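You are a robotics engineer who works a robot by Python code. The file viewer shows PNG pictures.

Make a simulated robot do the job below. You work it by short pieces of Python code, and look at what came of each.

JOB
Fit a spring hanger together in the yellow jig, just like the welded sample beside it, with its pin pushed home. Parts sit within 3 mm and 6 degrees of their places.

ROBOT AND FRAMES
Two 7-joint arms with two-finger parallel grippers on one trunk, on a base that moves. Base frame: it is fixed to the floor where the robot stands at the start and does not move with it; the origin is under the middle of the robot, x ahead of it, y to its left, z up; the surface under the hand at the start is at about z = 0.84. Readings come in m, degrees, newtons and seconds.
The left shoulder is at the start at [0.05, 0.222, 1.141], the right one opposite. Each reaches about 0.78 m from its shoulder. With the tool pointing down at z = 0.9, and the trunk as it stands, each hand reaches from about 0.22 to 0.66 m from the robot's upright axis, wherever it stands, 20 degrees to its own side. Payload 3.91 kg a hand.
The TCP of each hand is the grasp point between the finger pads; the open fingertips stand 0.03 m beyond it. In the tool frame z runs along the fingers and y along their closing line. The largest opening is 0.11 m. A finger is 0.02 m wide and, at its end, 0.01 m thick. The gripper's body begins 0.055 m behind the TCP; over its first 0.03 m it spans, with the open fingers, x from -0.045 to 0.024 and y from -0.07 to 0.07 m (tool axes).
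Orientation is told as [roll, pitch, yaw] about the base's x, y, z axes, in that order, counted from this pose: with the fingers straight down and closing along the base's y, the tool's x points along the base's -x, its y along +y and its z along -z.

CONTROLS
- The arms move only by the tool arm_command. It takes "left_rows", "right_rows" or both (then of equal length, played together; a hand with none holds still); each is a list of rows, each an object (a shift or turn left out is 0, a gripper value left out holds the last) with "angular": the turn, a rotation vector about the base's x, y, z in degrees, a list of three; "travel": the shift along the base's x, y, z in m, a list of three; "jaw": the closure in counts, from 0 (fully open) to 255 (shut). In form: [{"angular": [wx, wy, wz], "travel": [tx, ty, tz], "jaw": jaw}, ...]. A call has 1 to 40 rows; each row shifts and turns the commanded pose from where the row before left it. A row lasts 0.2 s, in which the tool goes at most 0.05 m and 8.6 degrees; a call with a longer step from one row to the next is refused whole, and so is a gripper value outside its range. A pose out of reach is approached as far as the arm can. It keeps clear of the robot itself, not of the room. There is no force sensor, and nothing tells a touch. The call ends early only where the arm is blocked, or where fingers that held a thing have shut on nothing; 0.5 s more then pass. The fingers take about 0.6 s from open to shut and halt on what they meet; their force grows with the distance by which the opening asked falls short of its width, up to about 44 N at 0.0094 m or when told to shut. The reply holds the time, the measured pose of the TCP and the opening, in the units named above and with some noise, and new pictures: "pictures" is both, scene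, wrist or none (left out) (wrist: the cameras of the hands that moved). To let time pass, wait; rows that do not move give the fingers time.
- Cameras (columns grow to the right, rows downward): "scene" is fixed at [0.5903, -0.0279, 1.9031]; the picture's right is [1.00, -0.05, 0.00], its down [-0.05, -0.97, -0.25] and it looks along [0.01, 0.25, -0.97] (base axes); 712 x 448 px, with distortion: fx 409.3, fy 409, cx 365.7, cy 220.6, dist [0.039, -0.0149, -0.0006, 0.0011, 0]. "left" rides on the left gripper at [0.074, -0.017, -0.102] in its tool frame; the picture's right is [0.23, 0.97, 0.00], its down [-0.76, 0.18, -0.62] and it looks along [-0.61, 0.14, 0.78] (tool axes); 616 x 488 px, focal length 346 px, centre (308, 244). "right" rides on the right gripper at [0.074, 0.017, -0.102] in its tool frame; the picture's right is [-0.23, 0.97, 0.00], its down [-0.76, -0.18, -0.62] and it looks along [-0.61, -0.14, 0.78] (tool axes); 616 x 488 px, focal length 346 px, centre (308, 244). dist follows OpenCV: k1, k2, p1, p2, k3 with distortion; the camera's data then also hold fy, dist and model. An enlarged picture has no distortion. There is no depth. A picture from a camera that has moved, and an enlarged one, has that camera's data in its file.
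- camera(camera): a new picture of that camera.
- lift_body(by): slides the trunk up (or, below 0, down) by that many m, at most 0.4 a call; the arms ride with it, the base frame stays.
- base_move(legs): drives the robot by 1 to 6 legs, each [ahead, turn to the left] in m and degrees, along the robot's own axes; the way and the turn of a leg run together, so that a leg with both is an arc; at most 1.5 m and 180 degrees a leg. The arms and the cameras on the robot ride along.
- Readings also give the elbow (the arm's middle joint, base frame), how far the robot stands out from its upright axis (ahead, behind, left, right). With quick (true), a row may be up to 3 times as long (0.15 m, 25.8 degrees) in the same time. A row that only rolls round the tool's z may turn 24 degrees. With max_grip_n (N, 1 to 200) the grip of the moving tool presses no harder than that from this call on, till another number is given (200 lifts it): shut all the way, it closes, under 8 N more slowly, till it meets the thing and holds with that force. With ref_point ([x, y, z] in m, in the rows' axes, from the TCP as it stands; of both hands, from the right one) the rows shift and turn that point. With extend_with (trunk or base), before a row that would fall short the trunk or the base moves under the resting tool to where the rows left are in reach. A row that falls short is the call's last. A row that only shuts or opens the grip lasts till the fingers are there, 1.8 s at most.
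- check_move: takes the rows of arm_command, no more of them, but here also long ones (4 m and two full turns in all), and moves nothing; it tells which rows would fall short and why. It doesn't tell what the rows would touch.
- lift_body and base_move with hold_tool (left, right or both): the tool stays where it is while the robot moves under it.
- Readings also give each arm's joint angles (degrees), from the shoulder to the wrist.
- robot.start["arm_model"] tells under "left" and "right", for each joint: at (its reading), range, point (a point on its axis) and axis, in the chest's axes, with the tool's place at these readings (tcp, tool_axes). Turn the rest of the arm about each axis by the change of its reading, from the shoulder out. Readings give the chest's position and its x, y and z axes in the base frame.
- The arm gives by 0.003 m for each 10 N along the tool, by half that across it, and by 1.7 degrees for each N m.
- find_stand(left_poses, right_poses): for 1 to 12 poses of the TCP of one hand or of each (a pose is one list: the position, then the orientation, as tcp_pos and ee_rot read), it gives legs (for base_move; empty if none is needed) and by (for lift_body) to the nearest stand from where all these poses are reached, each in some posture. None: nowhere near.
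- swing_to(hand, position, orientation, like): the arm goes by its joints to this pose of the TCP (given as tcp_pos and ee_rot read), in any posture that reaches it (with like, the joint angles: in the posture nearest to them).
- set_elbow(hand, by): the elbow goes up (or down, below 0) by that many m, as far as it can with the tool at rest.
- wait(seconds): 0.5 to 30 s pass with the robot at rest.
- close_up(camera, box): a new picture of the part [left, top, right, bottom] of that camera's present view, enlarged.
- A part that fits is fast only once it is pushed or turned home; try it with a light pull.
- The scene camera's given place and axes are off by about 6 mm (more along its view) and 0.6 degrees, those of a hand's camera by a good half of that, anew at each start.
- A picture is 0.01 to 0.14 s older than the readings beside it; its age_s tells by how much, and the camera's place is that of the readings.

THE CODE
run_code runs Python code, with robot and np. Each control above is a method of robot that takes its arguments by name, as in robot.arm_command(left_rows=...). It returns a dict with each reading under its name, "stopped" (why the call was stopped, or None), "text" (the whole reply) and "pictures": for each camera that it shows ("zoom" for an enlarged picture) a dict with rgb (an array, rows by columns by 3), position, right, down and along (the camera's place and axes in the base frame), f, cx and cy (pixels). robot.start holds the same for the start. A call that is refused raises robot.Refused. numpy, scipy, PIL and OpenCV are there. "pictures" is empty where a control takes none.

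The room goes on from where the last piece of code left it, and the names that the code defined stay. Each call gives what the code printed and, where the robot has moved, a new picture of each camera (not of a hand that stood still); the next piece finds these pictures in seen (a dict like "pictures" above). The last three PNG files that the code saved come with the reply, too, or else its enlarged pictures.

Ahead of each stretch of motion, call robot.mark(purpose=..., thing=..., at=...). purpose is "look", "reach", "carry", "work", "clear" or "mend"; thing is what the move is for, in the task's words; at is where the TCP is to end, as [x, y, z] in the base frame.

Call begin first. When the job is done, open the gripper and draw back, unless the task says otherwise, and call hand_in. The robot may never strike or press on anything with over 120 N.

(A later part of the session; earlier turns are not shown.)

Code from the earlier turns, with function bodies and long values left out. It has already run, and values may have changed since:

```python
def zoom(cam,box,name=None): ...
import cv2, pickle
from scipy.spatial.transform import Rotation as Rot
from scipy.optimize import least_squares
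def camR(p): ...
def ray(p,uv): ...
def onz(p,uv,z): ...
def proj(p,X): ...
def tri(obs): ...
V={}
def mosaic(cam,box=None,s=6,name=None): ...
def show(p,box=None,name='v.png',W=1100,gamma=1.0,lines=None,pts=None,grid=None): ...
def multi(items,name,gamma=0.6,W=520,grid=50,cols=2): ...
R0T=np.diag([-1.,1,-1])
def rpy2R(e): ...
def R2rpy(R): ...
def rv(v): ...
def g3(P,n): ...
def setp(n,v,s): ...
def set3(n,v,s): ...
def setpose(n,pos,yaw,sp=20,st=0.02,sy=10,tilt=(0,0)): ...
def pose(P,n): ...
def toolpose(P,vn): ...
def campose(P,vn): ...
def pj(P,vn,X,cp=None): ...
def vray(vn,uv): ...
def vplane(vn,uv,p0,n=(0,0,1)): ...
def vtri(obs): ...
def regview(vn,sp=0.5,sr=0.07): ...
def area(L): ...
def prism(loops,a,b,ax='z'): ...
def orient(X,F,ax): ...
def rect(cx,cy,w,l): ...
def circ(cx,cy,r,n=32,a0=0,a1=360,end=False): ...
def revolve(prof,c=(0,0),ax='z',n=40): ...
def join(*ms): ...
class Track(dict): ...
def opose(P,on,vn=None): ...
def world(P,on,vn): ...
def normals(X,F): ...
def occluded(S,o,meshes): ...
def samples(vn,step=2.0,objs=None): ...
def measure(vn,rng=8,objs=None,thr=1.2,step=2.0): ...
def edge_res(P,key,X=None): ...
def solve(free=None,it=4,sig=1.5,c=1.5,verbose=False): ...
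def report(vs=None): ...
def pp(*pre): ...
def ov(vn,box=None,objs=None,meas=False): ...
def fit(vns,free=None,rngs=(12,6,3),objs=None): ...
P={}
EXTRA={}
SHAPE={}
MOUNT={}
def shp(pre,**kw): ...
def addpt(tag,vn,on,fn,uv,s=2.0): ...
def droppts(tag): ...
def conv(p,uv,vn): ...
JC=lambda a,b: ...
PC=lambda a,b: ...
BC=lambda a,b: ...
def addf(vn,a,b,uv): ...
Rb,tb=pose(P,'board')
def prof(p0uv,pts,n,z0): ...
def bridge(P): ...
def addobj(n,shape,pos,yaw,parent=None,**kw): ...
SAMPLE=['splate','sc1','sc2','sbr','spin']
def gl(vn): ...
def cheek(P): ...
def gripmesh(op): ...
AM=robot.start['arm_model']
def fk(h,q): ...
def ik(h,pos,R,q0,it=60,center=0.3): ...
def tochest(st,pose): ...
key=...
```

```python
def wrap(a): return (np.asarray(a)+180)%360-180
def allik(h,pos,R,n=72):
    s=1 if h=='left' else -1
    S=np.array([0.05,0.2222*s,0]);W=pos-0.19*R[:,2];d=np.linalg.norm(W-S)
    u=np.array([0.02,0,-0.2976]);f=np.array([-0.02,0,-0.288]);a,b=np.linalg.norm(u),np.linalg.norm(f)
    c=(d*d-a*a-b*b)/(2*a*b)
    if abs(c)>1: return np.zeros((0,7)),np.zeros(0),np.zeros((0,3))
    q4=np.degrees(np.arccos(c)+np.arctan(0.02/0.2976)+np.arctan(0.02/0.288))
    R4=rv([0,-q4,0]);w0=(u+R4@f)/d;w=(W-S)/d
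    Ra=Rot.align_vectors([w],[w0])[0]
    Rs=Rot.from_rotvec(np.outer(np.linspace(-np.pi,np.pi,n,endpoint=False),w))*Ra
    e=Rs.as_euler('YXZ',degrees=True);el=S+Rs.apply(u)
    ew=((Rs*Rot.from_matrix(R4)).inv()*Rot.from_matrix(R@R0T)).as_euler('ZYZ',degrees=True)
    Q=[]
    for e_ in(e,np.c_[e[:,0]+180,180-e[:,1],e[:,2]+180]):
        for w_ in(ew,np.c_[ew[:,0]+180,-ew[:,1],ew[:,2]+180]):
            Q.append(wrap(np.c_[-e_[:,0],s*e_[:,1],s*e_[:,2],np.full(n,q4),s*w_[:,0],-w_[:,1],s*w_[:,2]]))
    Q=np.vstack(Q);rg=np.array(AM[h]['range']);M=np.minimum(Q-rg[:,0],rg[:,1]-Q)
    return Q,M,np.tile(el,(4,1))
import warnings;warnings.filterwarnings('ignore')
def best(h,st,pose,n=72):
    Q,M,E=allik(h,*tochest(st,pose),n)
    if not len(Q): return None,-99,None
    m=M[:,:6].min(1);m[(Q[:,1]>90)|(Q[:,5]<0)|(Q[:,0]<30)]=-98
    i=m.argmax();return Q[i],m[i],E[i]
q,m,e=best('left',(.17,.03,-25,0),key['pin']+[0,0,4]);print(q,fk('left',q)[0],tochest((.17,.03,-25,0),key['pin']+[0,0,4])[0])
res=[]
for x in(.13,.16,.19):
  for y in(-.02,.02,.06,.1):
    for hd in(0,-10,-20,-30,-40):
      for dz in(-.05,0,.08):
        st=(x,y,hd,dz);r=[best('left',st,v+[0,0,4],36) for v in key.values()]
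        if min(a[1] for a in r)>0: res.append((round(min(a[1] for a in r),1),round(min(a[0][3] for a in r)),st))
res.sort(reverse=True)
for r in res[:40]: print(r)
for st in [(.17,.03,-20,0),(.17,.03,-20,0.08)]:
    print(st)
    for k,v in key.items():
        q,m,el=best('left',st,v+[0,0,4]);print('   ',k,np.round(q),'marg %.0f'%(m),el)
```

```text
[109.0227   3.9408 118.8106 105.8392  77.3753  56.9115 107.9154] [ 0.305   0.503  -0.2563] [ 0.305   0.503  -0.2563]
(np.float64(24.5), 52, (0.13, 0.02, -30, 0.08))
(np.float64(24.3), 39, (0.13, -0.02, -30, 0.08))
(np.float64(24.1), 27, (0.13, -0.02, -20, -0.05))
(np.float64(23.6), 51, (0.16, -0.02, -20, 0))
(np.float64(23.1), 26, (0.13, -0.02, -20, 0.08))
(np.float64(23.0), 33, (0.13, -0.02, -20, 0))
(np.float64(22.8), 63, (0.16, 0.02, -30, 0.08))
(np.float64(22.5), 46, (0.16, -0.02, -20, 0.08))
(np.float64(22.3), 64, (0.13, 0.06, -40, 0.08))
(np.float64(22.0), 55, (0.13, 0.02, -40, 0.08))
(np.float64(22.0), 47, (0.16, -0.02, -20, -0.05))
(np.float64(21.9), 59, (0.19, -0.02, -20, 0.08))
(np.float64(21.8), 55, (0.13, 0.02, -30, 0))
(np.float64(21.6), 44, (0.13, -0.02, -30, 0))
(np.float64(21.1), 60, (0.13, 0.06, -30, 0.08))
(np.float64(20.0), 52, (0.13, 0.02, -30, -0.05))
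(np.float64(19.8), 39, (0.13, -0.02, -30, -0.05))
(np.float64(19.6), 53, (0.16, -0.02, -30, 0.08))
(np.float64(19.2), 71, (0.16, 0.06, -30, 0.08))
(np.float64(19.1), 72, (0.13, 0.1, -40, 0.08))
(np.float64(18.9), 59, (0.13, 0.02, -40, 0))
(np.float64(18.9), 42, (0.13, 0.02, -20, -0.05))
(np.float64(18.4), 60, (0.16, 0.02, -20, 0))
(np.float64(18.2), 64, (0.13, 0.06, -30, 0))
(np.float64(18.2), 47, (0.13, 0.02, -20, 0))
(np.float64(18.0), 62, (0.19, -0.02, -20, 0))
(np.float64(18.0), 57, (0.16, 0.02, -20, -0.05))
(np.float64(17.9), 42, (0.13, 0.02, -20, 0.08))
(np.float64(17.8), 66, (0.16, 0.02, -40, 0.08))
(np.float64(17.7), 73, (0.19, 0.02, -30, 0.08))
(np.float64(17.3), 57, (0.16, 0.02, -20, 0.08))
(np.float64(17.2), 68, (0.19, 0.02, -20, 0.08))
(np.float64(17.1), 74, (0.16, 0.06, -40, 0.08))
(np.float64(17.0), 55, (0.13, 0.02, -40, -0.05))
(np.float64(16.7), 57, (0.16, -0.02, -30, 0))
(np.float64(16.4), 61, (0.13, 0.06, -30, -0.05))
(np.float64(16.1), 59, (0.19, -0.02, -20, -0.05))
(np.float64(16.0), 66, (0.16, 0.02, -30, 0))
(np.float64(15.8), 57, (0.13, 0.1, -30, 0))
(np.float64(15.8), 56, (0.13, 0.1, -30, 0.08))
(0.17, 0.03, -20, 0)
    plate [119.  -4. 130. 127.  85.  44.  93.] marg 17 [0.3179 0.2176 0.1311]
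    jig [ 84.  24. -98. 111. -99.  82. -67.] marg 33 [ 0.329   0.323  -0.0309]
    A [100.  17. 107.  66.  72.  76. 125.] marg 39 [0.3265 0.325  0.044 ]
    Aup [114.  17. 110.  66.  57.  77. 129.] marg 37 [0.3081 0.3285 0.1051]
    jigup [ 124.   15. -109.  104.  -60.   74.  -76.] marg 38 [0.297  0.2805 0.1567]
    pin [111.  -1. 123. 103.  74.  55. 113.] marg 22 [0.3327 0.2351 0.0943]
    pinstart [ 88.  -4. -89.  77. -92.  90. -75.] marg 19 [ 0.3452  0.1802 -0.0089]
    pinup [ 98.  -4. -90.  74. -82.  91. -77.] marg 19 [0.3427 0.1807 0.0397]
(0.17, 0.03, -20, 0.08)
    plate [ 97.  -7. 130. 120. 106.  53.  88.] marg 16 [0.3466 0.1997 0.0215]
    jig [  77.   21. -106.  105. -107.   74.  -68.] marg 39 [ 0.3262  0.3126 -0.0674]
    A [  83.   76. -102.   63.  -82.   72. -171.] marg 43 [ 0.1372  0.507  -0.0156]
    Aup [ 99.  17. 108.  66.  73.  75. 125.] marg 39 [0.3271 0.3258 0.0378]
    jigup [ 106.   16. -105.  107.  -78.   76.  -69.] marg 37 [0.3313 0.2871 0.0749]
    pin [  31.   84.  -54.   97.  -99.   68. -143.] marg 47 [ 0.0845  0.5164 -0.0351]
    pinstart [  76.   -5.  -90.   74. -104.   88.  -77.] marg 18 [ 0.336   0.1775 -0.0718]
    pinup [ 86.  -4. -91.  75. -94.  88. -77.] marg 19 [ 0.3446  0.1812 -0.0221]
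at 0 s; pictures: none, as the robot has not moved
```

```python
ST=(0.1666,-0.029,-20,0.09)
def atelbow(h,st,pose,ez,n=360):
    Q,M,E=allik(h,*tochest(st,pose),n)
    ok=(Q[:,1]<90)&(Q[:,1]>-60)&(Q[:,5]>0)&(Q[:,4]<0)
    i=np.where(ok,np.abs(E[:,2]-ez),9).argmin();return Q[i],M[i].min(),E[i]
seq=dict(plateup=[.56,.30,1.0,0,0,94],plate=[.560,.328,.877,0,0,94],jig=[.517,-.055,.877,0,0,94],Aup=[.748,.45,1.02,0,0,94],A=[.748,.455,.93,0,0,94],jA=[.51,-.022,.94,0,0,4.5],jAup=[.51,-.022,1.04,0,0,4.5],jB=[.515,-.087,.94,0,0,184.5],br=[.726,.263,.925,0,0,184],jbrup=[.533,-.053,1.04,0,0,94],pin=[.659,.357,.885,0,0,94],ps=[.519,-.205,.943,0,0,94],psup=[.519,-.205,1.02,0,0,94])
for k,v in seq.items():
    q,m,e=atelbow('left',ST,v,-0.09);print(k,np.round(q),round(m),e)
def lookpose(h,cam,tgt,uv):
    Rm,pm=MOUNT[h];dt=Rm@np.array([(uv[0]-308)/345.9,(uv[1]-244)/345.9,1]);dt/=np.linalg.norm(dt)
    d=np.array(tgt)-cam;d/=np.linalg.norm(d)
    s=least_squares(lambda a:rpy2R([0,a[0],a[1]])@dt-d,[-30,50]).x
    R=rpy2R([0,*s]);return list(cam-R@pm/1000)+[0,*s]
tgt=np.array([.515,-.075,.895])
for az in(55,60,65):
    u=np.array([np.cos(np.radians(az)),np.sin(np.radians(az)),0]);cam=tgt-0.41*u;cam[2]=1.03
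    ps_=lookpose('right',cam,tgt,(315,200));print(az,cam,np.round(ps_,3))
    Q,M,E=allik('right',*tochest(ST,ps_),36)
    for q,m,e in zip(Q,M.min(1),E):
        if m>0: print('    ',np.round(q),round(m),e)
```

```text
plateup [ -45.   64.   49.  125. -104.  101.  -51.] 14 [-0.0222  0.497  -0.0907]
plate [ -50.   65.   30.  113. -114.   77.  -57.] 16 [-0.0301  0.4953 -0.0893]
jig [  70.   34. -101.  113. -115.   77.   18.] 31 [ 0.2921  0.3708 -0.0909]
Aup [  41.   63.   -3.   53. -132.  107.  -98.] 8 [ 0.1538  0.4868 -0.0903]
A [  38.   66.  -26.   46. -114.   87.  -97.] 28 [ 0.1434  0.4908 -0.09  ]
jA [  67.   42.  -87.  125. -111.   90.  -73.] 19 [ 0.2652  0.4072 -0.0918]
jAup [ 66.  39. -65. 129. -99. 109. -71.] 6 [ 0.2755  0.3944 -0.0919]
jB [  71.   29.  -89.  114. -109.   89.  110.] 26 [ 0.3043  0.3499 -0.0895]
br [  39.   68.  -44.   84. -107.   86.   33.] 29 [ 0.1397  0.4925 -0.0886]
jbrup [  68.   34.  -66.  121. -101.  108.   16.] 7 [ 0.2926  0.3713 -0.0887]
pin [ -12.   73.    0.   89. -107.   78.  -67.] 37 [ 0.0509  0.5067 -0.0894]
ps [  72.    7.  -88.   89. -108.   89.   16.] 26 [ 0.334   0.238  -0.0897]
psup [  71.    5.  -73.   92. -109.  105.   16.] 10 [ 0.334   0.2294 -0.0909]
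55 [ 0.2798 -0.4109  1.03  ] [  0.355  -0.312   1.001   0.    -40.875  60.933]
     [-33.  81.  14. 139.  99. -52. -46.] 5 [ 0.0423 -0.5166 -0.0473]
     [-25.  72.  10. 139.  95. -61. -45.] 5 [ 0.0294 -0.5056 -0.0906]
     [-21.  62.  10. 139.  91. -71. -44.] 5 [ 0.0205 -0.4877 -0.1326]
     [-18.  53.  11. 139.  88. -80. -44.] 5 [ 0.016  -0.4635 -0.172 ]
     [-15.  44.  13. 139.  85. -90. -45.] 5 [ 0.0158 -0.4336 -0.2076]
     [-12.  35.  15. 139.  82. -99. -46.] 5 [ 0.0201 -0.399  -0.2384]
     [  -9.   27.   17.  139.   78. -108.  -48.] 5 [ 0.0287 -0.3607 -0.2633]
     [117. -22. 139. 139. -86. -87. 172.] 0 [ 0.3073 -0.1224  0.1131]
     [123. -15. 145. 139. -89. -78. 171.] 1 [ 0.303  -0.157   0.1439]
     [-33.  81.  14. 139. -81.  52. 134.] 5 [ 0.0423 -0.5166 -0.0473]
     [-25.  72.  10. 139. -85.  61. 135.] 5 [ 0.0294 -0.5056 -0.0906]
     [-21.  62.  10. 139. -89.  71. 136.] 5 [ 0.0205 -0.4877 -0.1326]
     [-18.  53.  11. 139. -92.  80. 136.] 5 [ 0.016  -0.4635 -0.172 ]
     [-15.  44.  13. 139. -95.  90. 135.] 5 [ 0.0158 -0.4336 -0.2076]
     [-12.  35.  15. 139. -98.  99. 134.] 5 [ 0.0201 -0.399  -0.2384]
     [  -9.   27.   17.  139. -102.  108.  132.] 5 [ 0.0287 -0.3607 -0.2633]
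     [117. -22. 139. 139.  94.  87.  -8.] 1 [ 0.3073 -0.1224  0.1131]
     [123. -15. 145. 139.  91.  78.  -9.] 2 [ 0.303  -0.157   0.1439]
     [ -34.  144.  -15.  139. -124.  -23. -168.] 3 [ 0.2002 -0.3993  0.1872]
     [ -31.  136.  -13.  139. -147.  -16. -148.] 5 [ 0.1751 -0.4339  0.1688]
     [-25. 117. -10. 139. 140. -18. -79.] 5 [ 0.1245 -0.488   0.1131]
     [-21. 108. -10. 139. 121. -25. -62.] 5 [ 0.1005 -0.5058  0.0775]
     [-13.  99. -14. 139. 110. -33. -53.] 5 [ 0.0784 -0.5167  0.038 ]
     [ 68.  92. -91. 139. 104. -42. -49.] 5 [ 0.0587 -0.5203 -0.004 ]
     [-34. 144. -15. 139.  56.  23.  12.] 3 [ 0.2002 -0.3993  0.1872]
     [-31. 136. -13. 139.  33.  16.  32.] 5 [ 0.1751 -0.4339  0.1688]
     [-28. 127. -11. 139.  -5.  14.  68.] 5 [ 0.1496 -0.4638  0.1438]
     [-25. 117. -10. 139. -40.  18. 101.] 5 [ 0.1245 -0.488   0.1131]
     [-21. 108. -10. 139. -59.  25. 118.] 5 [ 0.1005 -0.5058  0.0775]
     [-13.  99. -14. 139. -70.  33. 127.] 5 [ 0.0784 -0.5167  0.038 ]
     [ 68.  92. -91. 139. -76.  42. 131.] 5 [ 0.0587 -0.5203 -0.004 ]
60 [ 0.31   -0.4301  1.03  ] [  0.376  -0.325   1.001   0.    -40.875  65.933]
     [  91.   87. -112.  132.  111.  -47.  -57.] 12 [ 0.085  -0.5183 -0.0066]
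     [  2.  82. -18. 132. 105. -55. -54.] 12 [ 0.0707 -0.5156 -0.0494]
     [ -6.  73.  -6. 132. 100. -65. -51.] 12 [ 0.0598 -0.5058 -0.092 ]
     [ -8.  64.  -0. 132.  96. -74. -50.] 12 [ 0.0525 -0.489  -0.1332]
     [ -7.  55.   4. 132.  92. -83. -49.] 12 [ 0.049  -0.466  -0.1719]
     [ -6.  46.   7. 132.  88. -92. -49.] 12 [ 0.0494 -0.4373 -0.2067]
     [  -4.   37.   10.  132.   84. -101.  -50.] 12 [ 0.0537 -0.4038 -0.2366]
     [  -2.   28.   14.  132.   80. -111.  -51.] 4 [ 0.0619 -0.3666 -0.2607]
     [  91.   87. -112.  132.  -69.   47.  123.] 12 [ 0.085  -0.5183 -0.0066]
     [  2.  82. -18. 132. -75.  55. 126.] 12 [ 0.0707 -0.5156 -0.0494]
     [ -6.  73.  -6. 132. -80.  65. 129.] 12 [ 0.0598 -0.5058 -0.092 ]
     [ -8.  64.  -0. 132. -84.  74. 130.] 12 [ 0.0525 -0.489  -0.1332]
     [ -7.  55.   4. 132. -88.  83. 131.] 12 [ 0.049  -0.466  -0.1719]
     [ -6.  46.   7. 132. -92.  92. 131.] 12 [ 0.0494 -0.4373 -0.2067]
     [ -4.  37.  10. 132. -96. 101. 130.] 12 [ 0.0537 -0.4038 -0.2366]
     [  -2.   28.   14.  132. -100.  111.  129.] 4 [ 0.0619 -0.3666 -0.2607]
     [117. -22. 138. 132.  90.  87.  -5.] 1 [ 0.3073 -0.1233  0.1139]
     [123. -15. 144. 132.  86.  78.  -4.] 3 [ 0.303  -0.1568  0.1439]
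     [ -36.  145.  -11.  132. -139.  -27. -154.] 2 [ 0.2096 -0.3948  0.1836]
     [ -34.  136.   -8.  132. -161.  -22. -135.] 3 [ 0.1872 -0.4293  0.165 ]
     [-32. 119.  -1. 132. 148. -25. -87.] 12 [ 0.1424 -0.4839  0.1093]
     [-33. 110.   4. 132. 130. -31. -72.] 12 [ 0.1214 -0.5022  0.0739]
     [-38. 101.  14. 132. 119. -38. -63.] 12 [ 0.102  -0.5138  0.0349]
     [-36. 145. -11. 132.  41.  27.  26.] 2 [ 0.2096 -0.3948  0.1836]
     [-34. 136.  -8. 132.  19.  22.  45.] 11 [ 0.1872 -0.4293  0.165 ]
     [-33. 127.  -5. 132.  -8.  21.  70.] 12 [ 0.1646 -0.4593  0.14  ]
     [-32. 119.  -1. 132. -32.  25.  93.] 12 [ 0.1424 -0.4839  0.1093]
     [-33. 110.   4. 132. -50.  31. 108.] 12 [ 0.1214 -0.5022  0.0739]
     [-38. 101.  14. 132. -61.  38. 117.] 12 [ 0.102  -0.5138  0.0349]
65 [ 0.3417 -0.4466  1.03  ] [  0.398  -0.336   1.001   0.    -40.875  70.933]
     [ 123.   76. -146.  124.  125.  -43.  -71.] 1 [ 0.1274 -0.5086  0.0311]
     [  86.   82. -104.  124.  116.  -51.  -64.] 20 [ 0.1126 -0.5137 -0.0095]
     [ 34.  79. -48. 124. 110. -59. -60.] 20 [ 0.1003 -0.5117 -0.0511]
     [ 13.  72. -23. 124. 104. -68. -57.] 20 [ 0.0909 -0.5028 -0.0926]
     [  6.  64. -12. 124.  99. -77. -55.] 20 [ 0.0846 -0.4871 -0.1327]
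     [  4.  55.  -5. 124.  94. -86. -54.] 20 [ 0.0818 -0.4651 -0.1701]
     [  3.  46.   1. 124.  90. -95. -54.] 20 [ 0.0824 -0.4376 -0.2038]
     [   4.   38.    5.  124.   85. -104.  -54.] 11 [ 0.0864 -0.4053 -0.2326]
     [   5.   29.    9.  124.   81. -113.  -56.] 2 [ 0.0937 -0.3692 -0.2558]
     [ 123.   76. -146.  124.  -55.   43.  109.] 1 [ 0.1274 -0.5086  0.0311]
     [  86.   82. -104.  124.  -64.   51.  116.] 20 [ 0.1126 -0.5137 -0.0095]
     [ 34.  79. -48. 124. -70.  59. 120.] 20 [ 0.1003 -0.5117 -0.0511]
     [ 13.  72. -23. 124. -76.  68. 123.] 20 [ 0.0909 -0.5028 -0.0926]
     [  6.  64. -12. 124. -81.  77. 125.] 20 [ 0.0846 -0.4871 -0.1327]
     [  4.  55.  -5. 124. -86.  86. 126.] 20 [ 0.0818 -0.4651 -0.1701]
     [  3.  46.   1. 124. -90.  95. 126.] 20 [ 0.0824 -0.4376 -0.2038]
     [  4.  38.   5. 124. -95. 104. 126.] 11 [ 0.0864 -0.4053 -0.2326]
     [  5.  29.   9. 124. -99. 113. 124.] 2 [ 0.0937 -0.3692 -0.2558]
     [117. -22. 138. 124.  86.  87.  -1.] 1 [ 0.3086 -0.1248  0.1123]
     [122. -15. 145. 124.  82.  78.  -1.] 2 [ 0.3045 -0.1571  0.1412]
     [ -39.  146.   -7.  124. -149.  -32. -145.] 1 [ 0.2217 -0.3896  0.1774]
     [-40. 120.   8. 124. 152. -31. -93.] 12 [ 0.1627 -0.478   0.1041]
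     [-44. 112.  17. 124. 137. -37. -80.] 20 [ 0.1443 -0.4966  0.0693]
     [-57. 104.  34. 124. 125. -43. -71.] 9 [ 0.1274 -0.5086  0.0311]
     [-39. 146.  -7. 124.  31.  32.  35.] 1 [ 0.2217 -0.3896  0.1774]
     [-39. 138.  -3. 124.  12.  29.  51.] 9 [ 0.202  -0.4237  0.159 ]
     [-38. 129.   2. 124.  -9.  28.  70.] 18 [ 0.1822 -0.4534  0.1342]
     [-40. 120.   8. 124. -28.  31.  87.] 20 [ 0.1627 -0.478   0.1041]
     [-44. 112.  17. 124. -43.  37. 100.] 20 [ 0.1443 -0.4966  0.0693]
     [-57. 104.  34. 124. -55.  43. 109.] 9 [ 0.1274 -0.5086  0.0311]
at 0 s; pictures: none, as the robot has not moved
```

```python
LEG=[0.18,-17.0]
th=np.radians(LEG[1]);ST=(LEG[0]*np.sin(th)/th,LEG[0]*(1-np.cos(th))/th,LEG[1],0.09)
u=np.array([np.cos(np.radians(63)),np.sin(np.radians(63)),0]);cam=tgt-0.42*u;cam[2]=1.04
RP=lookpose('right',cam,tgt,(315,200))
pc,Rc=tochest(ST,RP);pre=pc+[0,0,1.1413+0.09]
q,m,e=atelbow('right',ST,RP,-0.12);print(ST,np.round(RP,3),pre,R2rpy(Rc),q,m,e)
robot.mark(purpose='reach',thing='base plate',at=[0.216,0.264,1.274])
r=robot.lift_body(by=0.09);print(r['text'])
robot.mark(purpose='clear',thing='room over the yellow jig',at=[float(v) for v in pre])
r=robot.swing_to(hand='right',position=[float(v) for v in pre],orientation=[float(v) for v in R2rpy(Rc)],like=[float(v) for v in q]);print(r['text'])
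```

```text
(np.float64(0.17737056772578988), np.float64(-0.02650820895648261), -17.0, 0.09) [  0.384  -0.341   1.01    0.    -40.049  68.962] [ 0.29   -0.2402  1.0095] [  0.     -40.0488  85.9624] [-19.3699  65.3094  14.4477 130.6351 -79.3769  76.5269 124.403 ] 13.364905090610591 [ 0.0285 -0.4947 -0.1194]
clock: 1.6
left_tcp_pos: [0.2176, 0.2629, 1.2729]
left_ee_rot: [-0.1, 0.0, -0.1]
left_opening: 0.1103
left_joint angles: [14.4, 122.0, 31.2, 128.9, -35.6, 100.1, -130.7]
left_elbow: [0.025, 0.471, 1.3956]
right_tcp_pos: [0.3404, 0.0329, 1.262]
right_ee_rot: [0.0, 0.0, 0.0]
right_opening: 0.1099
right_joint angles: [117.4, 7.8, -78.3, 89.4, -62.1, 104.2, -92.0]
right_elbow: [0.314, -0.2445, 1.3726]
trunk travel left (down, up): [-0.473, 0.009]
robot x, y, heading: [-0.0017, 0.0027, -0.1]
stands out: [0.39, 0.293, 0.542, 0.301]
chest position: [0.0005, -0.0, 1.231]
chest axes: [[1.0, 0.0, -0.0001], [0.0, 1.0, 0.0], [0.0001, 0.0, 1.0]]
clock: 6.8
left_tcp_pos: [0.2163, 0.2625, 1.2731]
left_ee_rot: [-0.1, 0.0, -0.1]
left_opening: 0.1103
left_joint angles: [14.4, 122.1, 31.2, 128.9, -35.6, 100.0, -130.7]
left_elbow: [0.024, 0.4708, 1.397]
right_tcp_pos: [0.2894, -0.2401, 1.0093]
right_ee_rot: [0.2, -40.0, 85.6]
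right_opening: 0.1099
right_joint angles: [-19.7, 65.6, 14.5, 130.7, -79.3, 76.3, 124.5]
right_elbow: [0.0269, -0.4971, 1.1128]
trunk travel left (down, up): [-0.473, 0.009]
robot x, y, heading: [-0.0017, 0.0027, -0.1]
stands out: [0.36, 0.293, 0.542, 0.568]
chest position: [0.0006, 0.0004, 1.2321]
chest axes: [[1.0, 0.0, 0.0], [0.0, 1.0, 0.0], [0.0, 0.0, 1.0]]
at 7 s; pictures: scene, right, left
```

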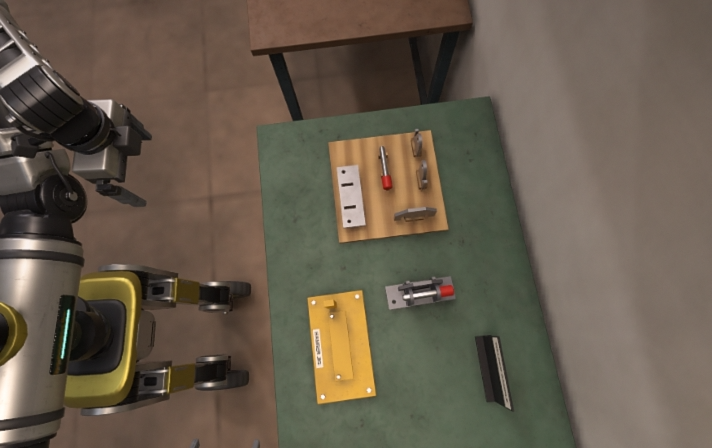

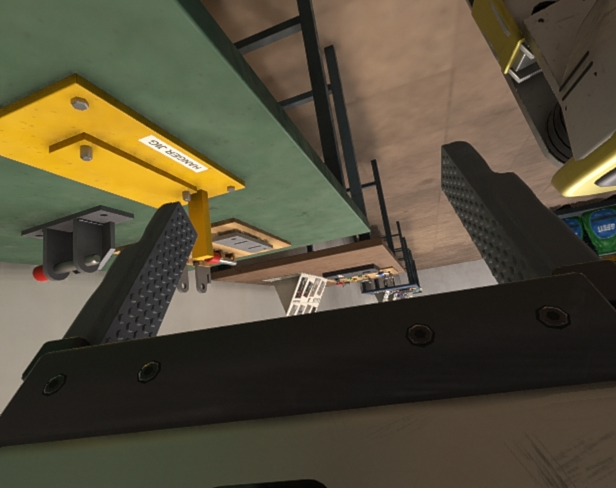

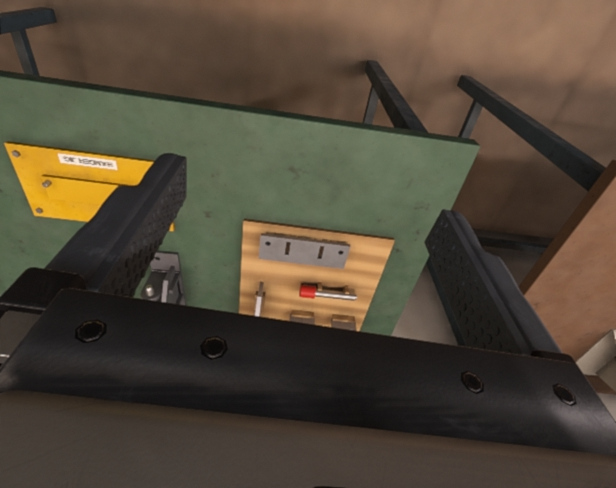

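```python
STATIC=['jig','board','rkA','rkB','rkC']+SAMPLE
LOOSE=['plate0','cA0','cB0','br0','pin0']
def grab(cam,name,box=None,objs=None,rd=None,**kw):
    if box is None and cam!='scene': box=[0,0,616,370]
    v=mosaic(cam,box,name=name);v['objs']=list(objs or STATIC+LOOSE);v.update(kw);regview(name)
    if cam!='scene' and rd is not None:
        v['open']=rd[cam+'_opening']*1000
        Rt,pt=toolpose(P,name);R2=rpy2R(rd[cam+'_ee_rot']);p2=np.array(rd[cam+'_tcp_pos'])*1000
        print(name,'picture pose',pt,R2rpy(Rt),'reading',p2,R2rpy(R2))
        v['tool']=(Rot.from_matrix([Rt,R2]).mean().as_matrix(),(pt+p2)/2);regview(name,0.4,0.06)
    return v
grab('right','R1',[0,50,310,310],rd=r);grab('left','L1',[0,120,420,340],rd=r)
multi([ov('R1',[0,0,1860,1560])],'a.png',W=1500,grid=200,cols=1)
multi([ov('L1',[0,0,2520,1320])],'b.png',W=1500,grid=200,cols=1)
```

```text
R1 picture pose [ 290.3502 -240.8819 1009.7735] [  0.1945 -40.0995  85.7233] reading [ 289.4 -240.1 1009.3] [  0.2 -40.   85.6]
L1 picture pose [ 217.4244  263.1829 1273.0045] [ 0.0381 -0.0717  0.0116] reading [ 216.3  262.5 1273.1] [-0.1  0.  -0.1]
at 7 s; pictures: a.png, b.png
```

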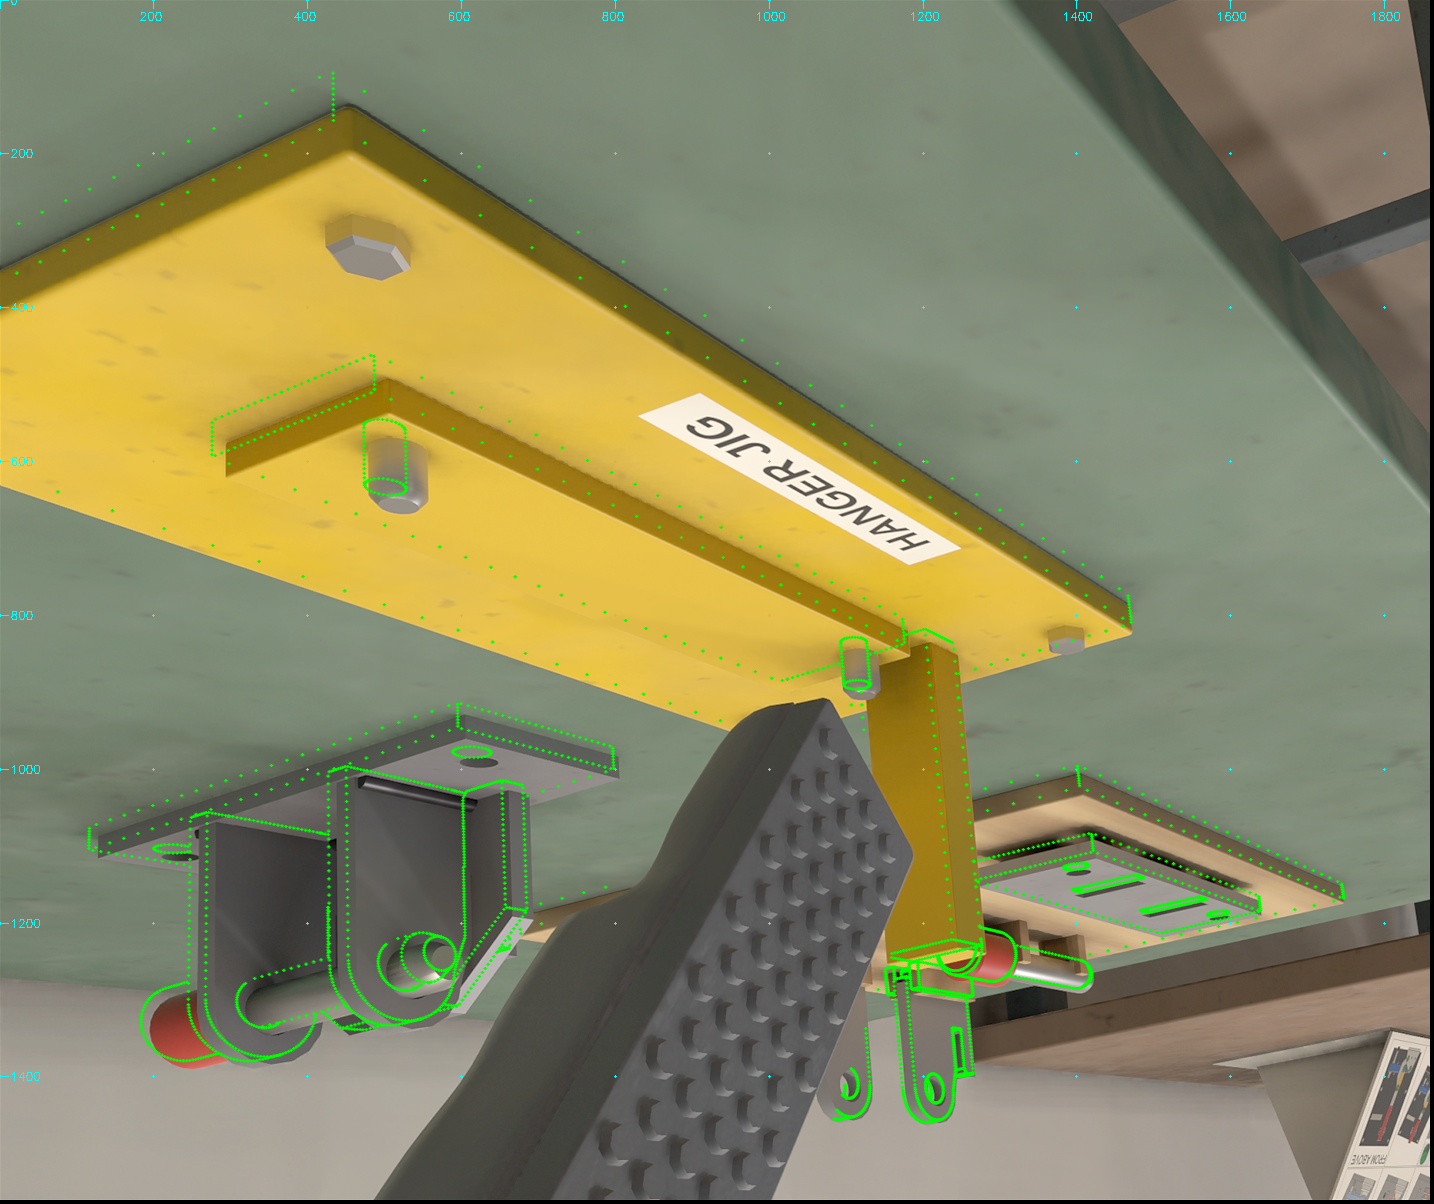

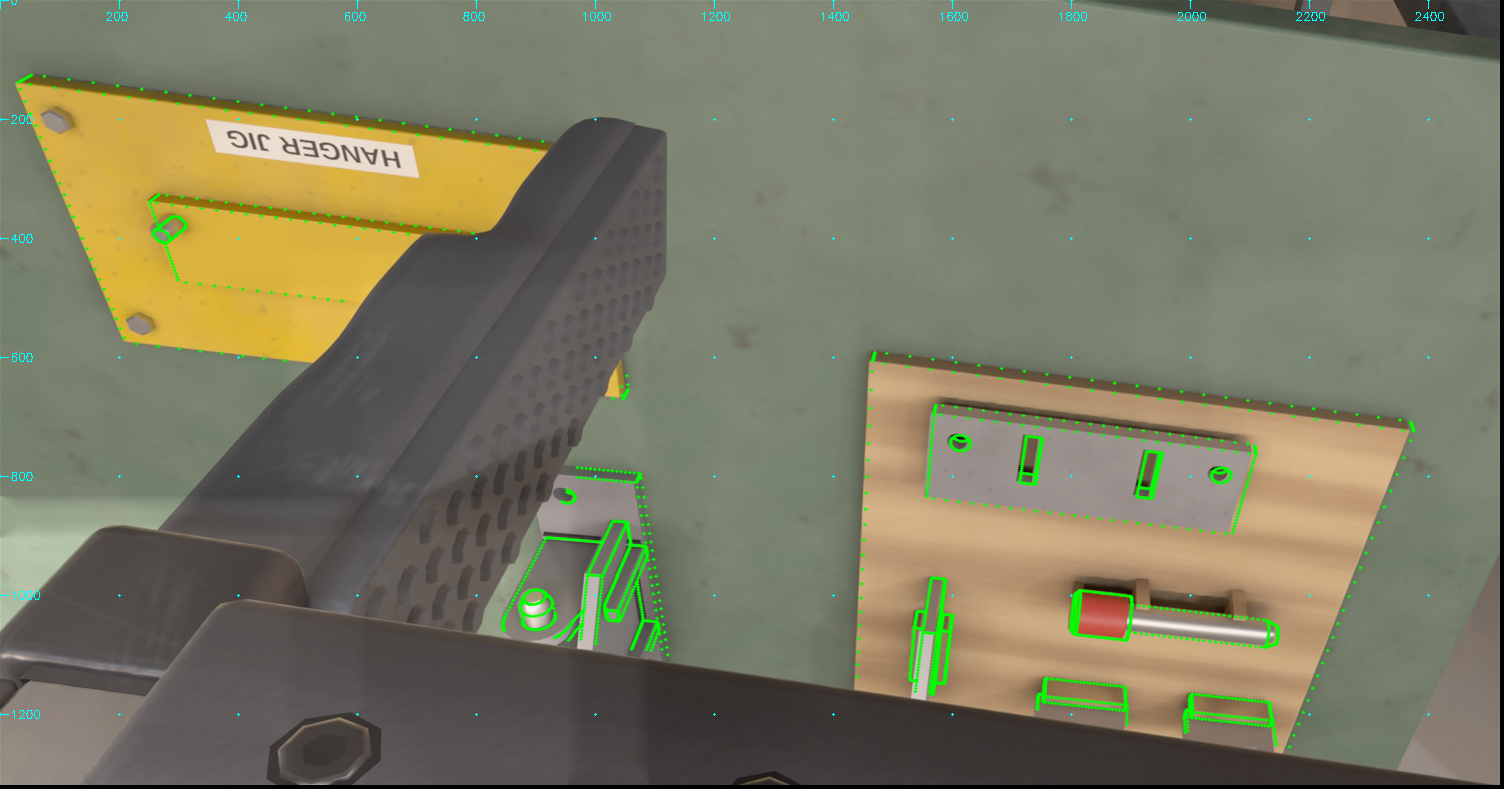

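```python
shp('jg_',dR=(4.9,1),dc=(3,1))
SHAPE['jig']=lambda P:join(prism([rect(P['jg_ox'],P['jg_oy'],P['jg_w'],P['jg_l'])],-P['jg_h']-P['jg_t'],-P['jg_h']),prism([rect(0,0,P['jg_pw'],P['jg_pl'])],-P['jg_h'],0),prism([rect(P['jg_qx'],P['jg_qy'],P['jg_qw'],P['jg_ql'])],-P['jg_h'],P['jg_qh']),*[revolve([(P['jg_dR'],0),(P['jg_dR'],P['jg_dh']-P['jg_dc']),(P['jg_dr'],P['jg_dh'])],(P['pl_hx'],s*P['pl_hy']),n=28) for s in(1,-1)])
for n in('S0','L0','R0'): measure(n,3)
addpt('i','R1','jig',JC(-1,-1),(454,198));addpt('i','R1','jig',JC(-1,1),(1472,822))
addpt('i','R1','jig',lambda P:[-P['jg_pw']/2,-P['jg_pl']/2,0],(506,537));addpt('i','R1','jig',lambda P:[P['jg_pw']/2,-P['jg_pl']/2,0],(294,620))
for c,u in[((-1,1),(607,960)),((-1,-1),(127,1114)),((1,1),(805,1012))]: addpt('i','R1','splate',PC(*c),u)
measure('L1',6);solve();print([np.round(f(P),1).tolist() for f in EXTRA.values()])
fit(['R1','L1'],rngs=(7,));droppts('i')
fit(['S0','L0','R0','R1','L1'],rngs=(5,3));report(['R1','L1'])
pp('scene.','left.','right.','L0.','L1.','R0.','R1.','fg_','pl_','jg_','ck_','br_','pn_','jig.','plate0.','board.','cA0.','cB0.','br0.','pin0.')
multi([ov('R1',[0,0,1860,1560])],'a.png',W=1500,grid=200,cols=1)
```

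```text
[[0.1, -0.3], [-0.2, 0.1], [-0.3, 0.7], [0.3, -0.3], [-0.2, -0.2], [0.1, -0.4], [-0.3, -0.4], [-0.2, 0.4], -0.1, 0.0, [0.7, -0.1], [1.2, 1.1], [-0.9, -0.6], [0.2, -0.5], [-0.9, -0.5], [0.2, 0.9], [0.2, -0.3]]
('R1', 'jig') 488 med 0.59 out 5% | ('R1', 'board') 88 med 0.34 out 0% | ('R1', 'rkA') 107 med 0.38 out 0% | ('R1', 'splate') 212 med 0.14 out 0% | ('R1', 'sc1') 155 med 0.34 out 0% | ('R1', 'sc2') 141 med 0.29 out 4% | ('R1', 'sbr') 138 med 0.16 out 0% | ('R1', 'spin') 126 med 0.21 out 3% | ('R1', 'plate0') 288 med 0.22 out 0% | ('R1', 'cA0') 231 med 0.15 out 1% | ('R1', 'cB0') 73 med 0.14 out 1% | ('R1', 'pin0') 147 med 0.35 out 1% | ('L1', 'jig') 233 med 0.31 out 3% | ('L1', 'board') 101 med 0.16 out 0% | ('L1', 'rkA') 104 med 0.32 out 1% | ('L1', 'rkB') 105 med 0.40 out 0% | ('L1', 'rkC') 133 med 0.40 out 4% | ('L1', 'splate') 97 med 0.28 out 1% | ('L1', 'sc1') 125 med 0.34 out 4% | ('L1', 'sc2') 24 med 0.16 out 8% | ('L1', 'sbr') 136 med 0.21 out 0% | ('L1', 'spin') 74 med 0.25 out 4% | ('L1', 'plate0') 321 med 0.15 out 0% | ('L1', 'cA0') 25 med 0.16 out 4% | ('L1', 'cB0') 19 med 0.26 out 0% | ('L1', 'br0') 168 med 0.27 out 2% | ('L1', 'pin0') 195 med 0.26 out 3% | 
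scene. x=-1.16(0.93) y=4.57(0.88) z=-3.74(2.42) rx=0.27(0.03) ry=-0.61(0.05) rz=0.06(0.06) f=0.08(0.20)
left. x=3.09(0.45) y=-2.80(0.24) z=1.66(0.91) rx=0.11(0.05) ry=-0.54(0.06) rz=0.10(0.06) f=-0.08(0.10)
right. x=-0.42(0.40) y=0.47(0.23) z=2.08(0.88) rx=-0.15(0.05) ry=-0.25(0.07) rz=0.00(0.05) f=-0.09(0.06)
L0. x=0.06(0.32) y=-0.52(0.34) z=-0.69(0.32) rx=-0.07(0.05) ry=-0.00(0.05) rz=-0.03(0.04)
L1. x=-0.02(0.31) y=0.34(0.32) z=0.42(0.31) rx=0.03(0.05) ry=-0.00(0.05) rz=0.02(0.04)
R0. x=0.32(0.32) y=-0.01(0.37) z=0.43(0.31) rx=-0.05(0.05) ry=-0.01(0.05) rz=0.00(0.05)
R1. x=-0.19(0.34) y=-0.02(0.37) z=-0.27(0.31) rx=-0.00(0.05) ry=0.01(0.04) rz=0.02(0.05)
fg_ x=9.50(0.10) y=55.30(0.27) z=28.95(0.85)
pl_ w=57.96(0.10) l=169.79(0.25) t=8.05(0.04) hx=-11.91(0.04) hy=69.87(0.10) hr=5.21(0.03) sx=-5.98(0.06) sy=31.95(0.05) sl=32.29(0.12) sw=8.40(0.05)
jg_ w=139.15(0.20) l=248.99(0.34) t=9.58(0.07) h=7.99(0.05) pw=43.23(0.09) pl=159.30(0.22) dr=3.41(0.03) dh=12.43(0.05) qx=-9.82(0.07) qy=96.83(0.14) qw=23.57(0.11) ql=13.65(0.06) qh=83.97(0.14) oy=0.15(0.04) ox=-0.23(0.05) dR=4.96(0.03) dc=3.41(0.09)
ck_ t=8.04(0.05) x0=-28.01(0.08) x1=28.88(0.07) hx=-10.04(0.07) hz=61.80(0.11) hr=8.31(0.06) R=17.87(0.05) nx=16.23(0.09) nw=8.23(0.15) nb=26.40(0.33) hh=51.88(0.14) c=2.01(0.15) cz=2.96(0.31) tx=-6.63(0.39) tl=28.89(0.75) td=3.12(0.70) tc=2.31(0.97) tcz=1.92(0.77) k=49.21(0.62)
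br_ t=8.10(0.04) l=107.83(0.19) h0=43.83(0.15) h1=69.82(0.17) tl=43.98(0.26) ny=31.81(0.10) nw=8.70(0.18) nd=26.65(0.87) c=1.97(0.74) cz=2.54(0.78)
pn_ r=8.02(0.03) R=12.91(0.04) hl=32.01(0.11) l=88.77(0.18) c=1.96(0.08) tr=5.44(0.04) tl=4.94(0.13)
jig. x=514.81(0.43) y=-52.84(0.44) z=857.34(0.61) rx=0.01(0.02) ry=0.00(0.02) rz=4.65(0.06)
plate0. x=557.03(0.59) y=325.61(0.48) z=865.35(0.62) rx=-0.00(0.02) ry=0.00(0.02) rz=3.94(0.07)
board. x=654.74(0.68) y=357.22(0.59) z=849.09(0.63) rx=0.01(0.02) ry=-0.02(0.02) rz=3.91(0.06)
cA0. x=743.09(0.82) y=458.46(0.76) z=856.53(0.64) rx=0.07(0.12) ry=0.08(0.18) rz=93.98(0.13)
cB0. x=749.55(0.78) y=363.77(0.68) z=856.55(0.64) rx=-0.09(0.15) ry=0.04(0.20) rz=-86.02(0.16)
br0. x=721.54(0.70) y=261.66(0.57) z=849.13(0.63) rx=0.05(0.16) ry=0.14(0.09) rz=93.92(0.08)
pin0. x=654.02(0.69) y=370.34(0.59) z=869.90(0.63) rx=0.09(0.08) ry=0.04(0.98) rz=3.97(0.09)
at 7 s; pictures: a.png
```

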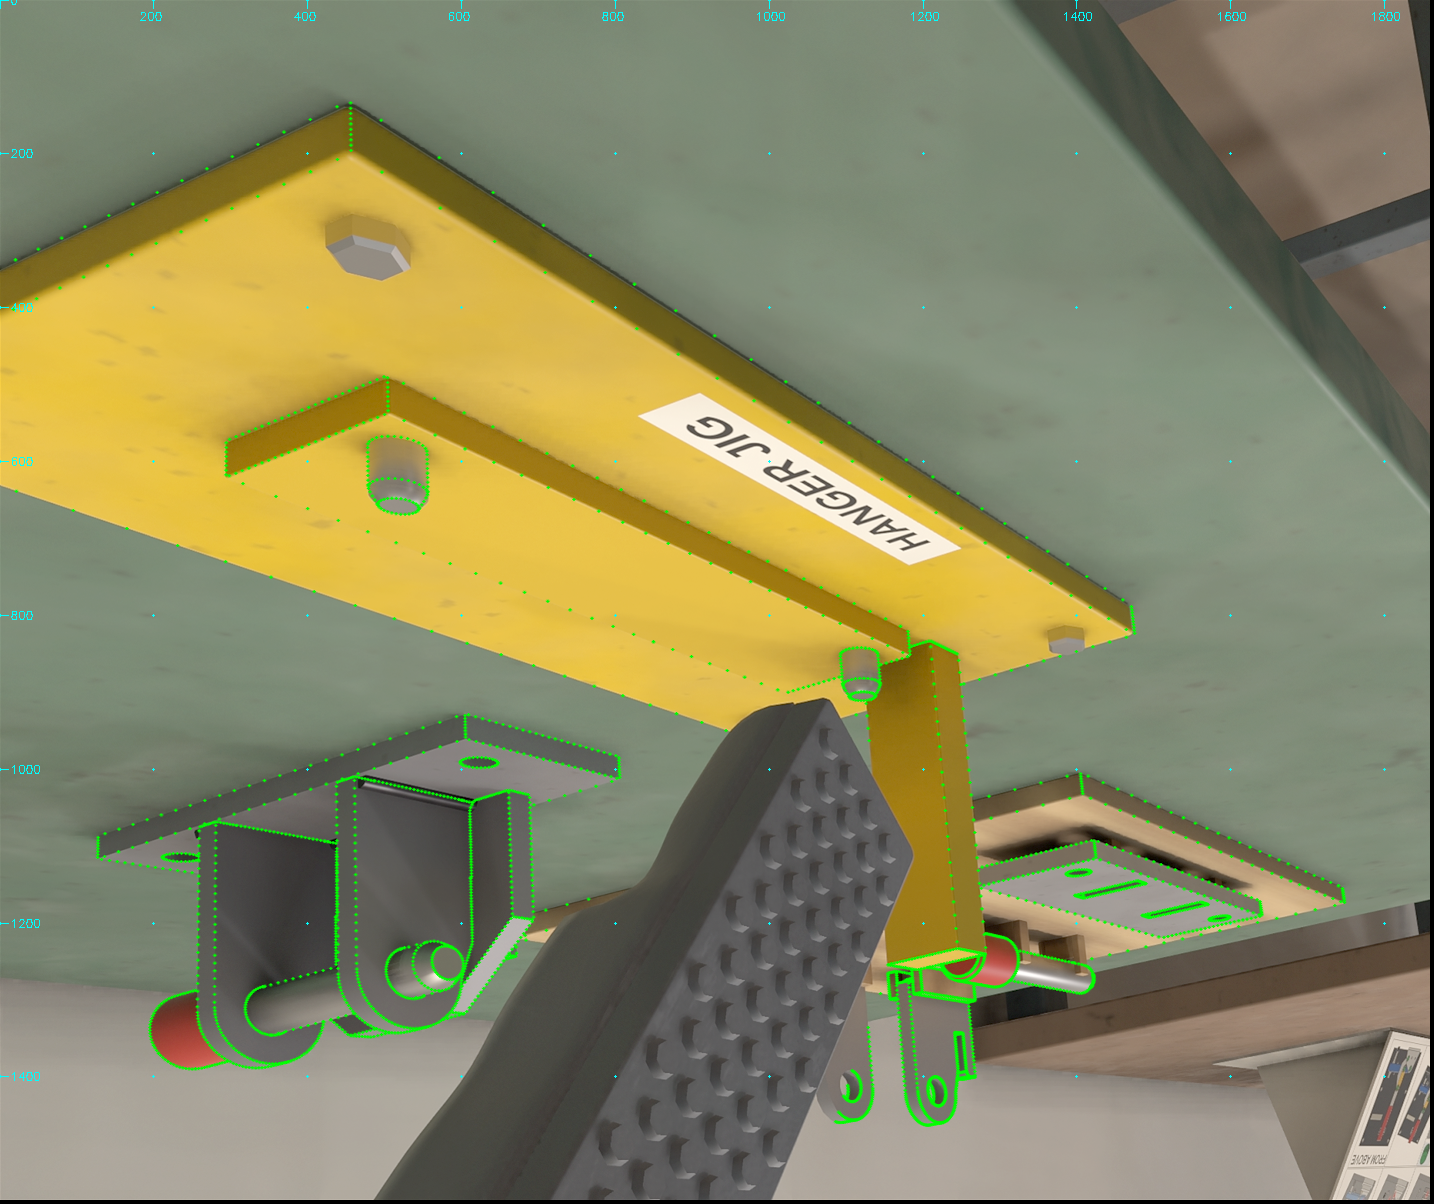

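```python
Rz=rv([0,0,ST[2]]);at=Rz@[0.217,0.263,1.273]+[ST[0],ST[1],0]
robot.mark(purpose='reach',thing='base plate',at=[float(v) for v in at])
r=robot.base_move(legs=[LEG]);print(r['text'])
```

```text
clock: 8.6
left_tcp_pos: [0.4617, 0.161, 1.2737]
left_ee_rot: [0.1, 0.1, -17.1]
left_opening: 0.1103
left_joint angles: [14.3, 122.2, 31.3, 128.8, -35.5, 100.0, -130.7]
left_elbow: [0.3378, 0.4137, 1.3992]
right_tcp_pos: [0.3816, -0.3427, 1.0096]
right_ee_rot: [0.1, -40.0, 68.6]
right_opening: 0.1099
right_joint angles: [-19.5, 65.7, 14.3, 130.5, -79.3, 76.2, 124.4]
right_elbow: [0.0584, -0.5061, 1.1135]
trunk travel left (down, up): [-0.474, 0.009]
robot x, y, heading: [0.1753, -0.0276, -17.3]
stands out: [0.361, 0.293, 0.542, 0.568]
chest position: [0.1772, -0.0275, 1.2323]
chest axes: [[0.955, -0.2967, -0.0006], [0.2967, 0.955, 0.0001], [0.0005, -0.0003, 1.0]]
at 9 s; pictures: scene, right, left
```

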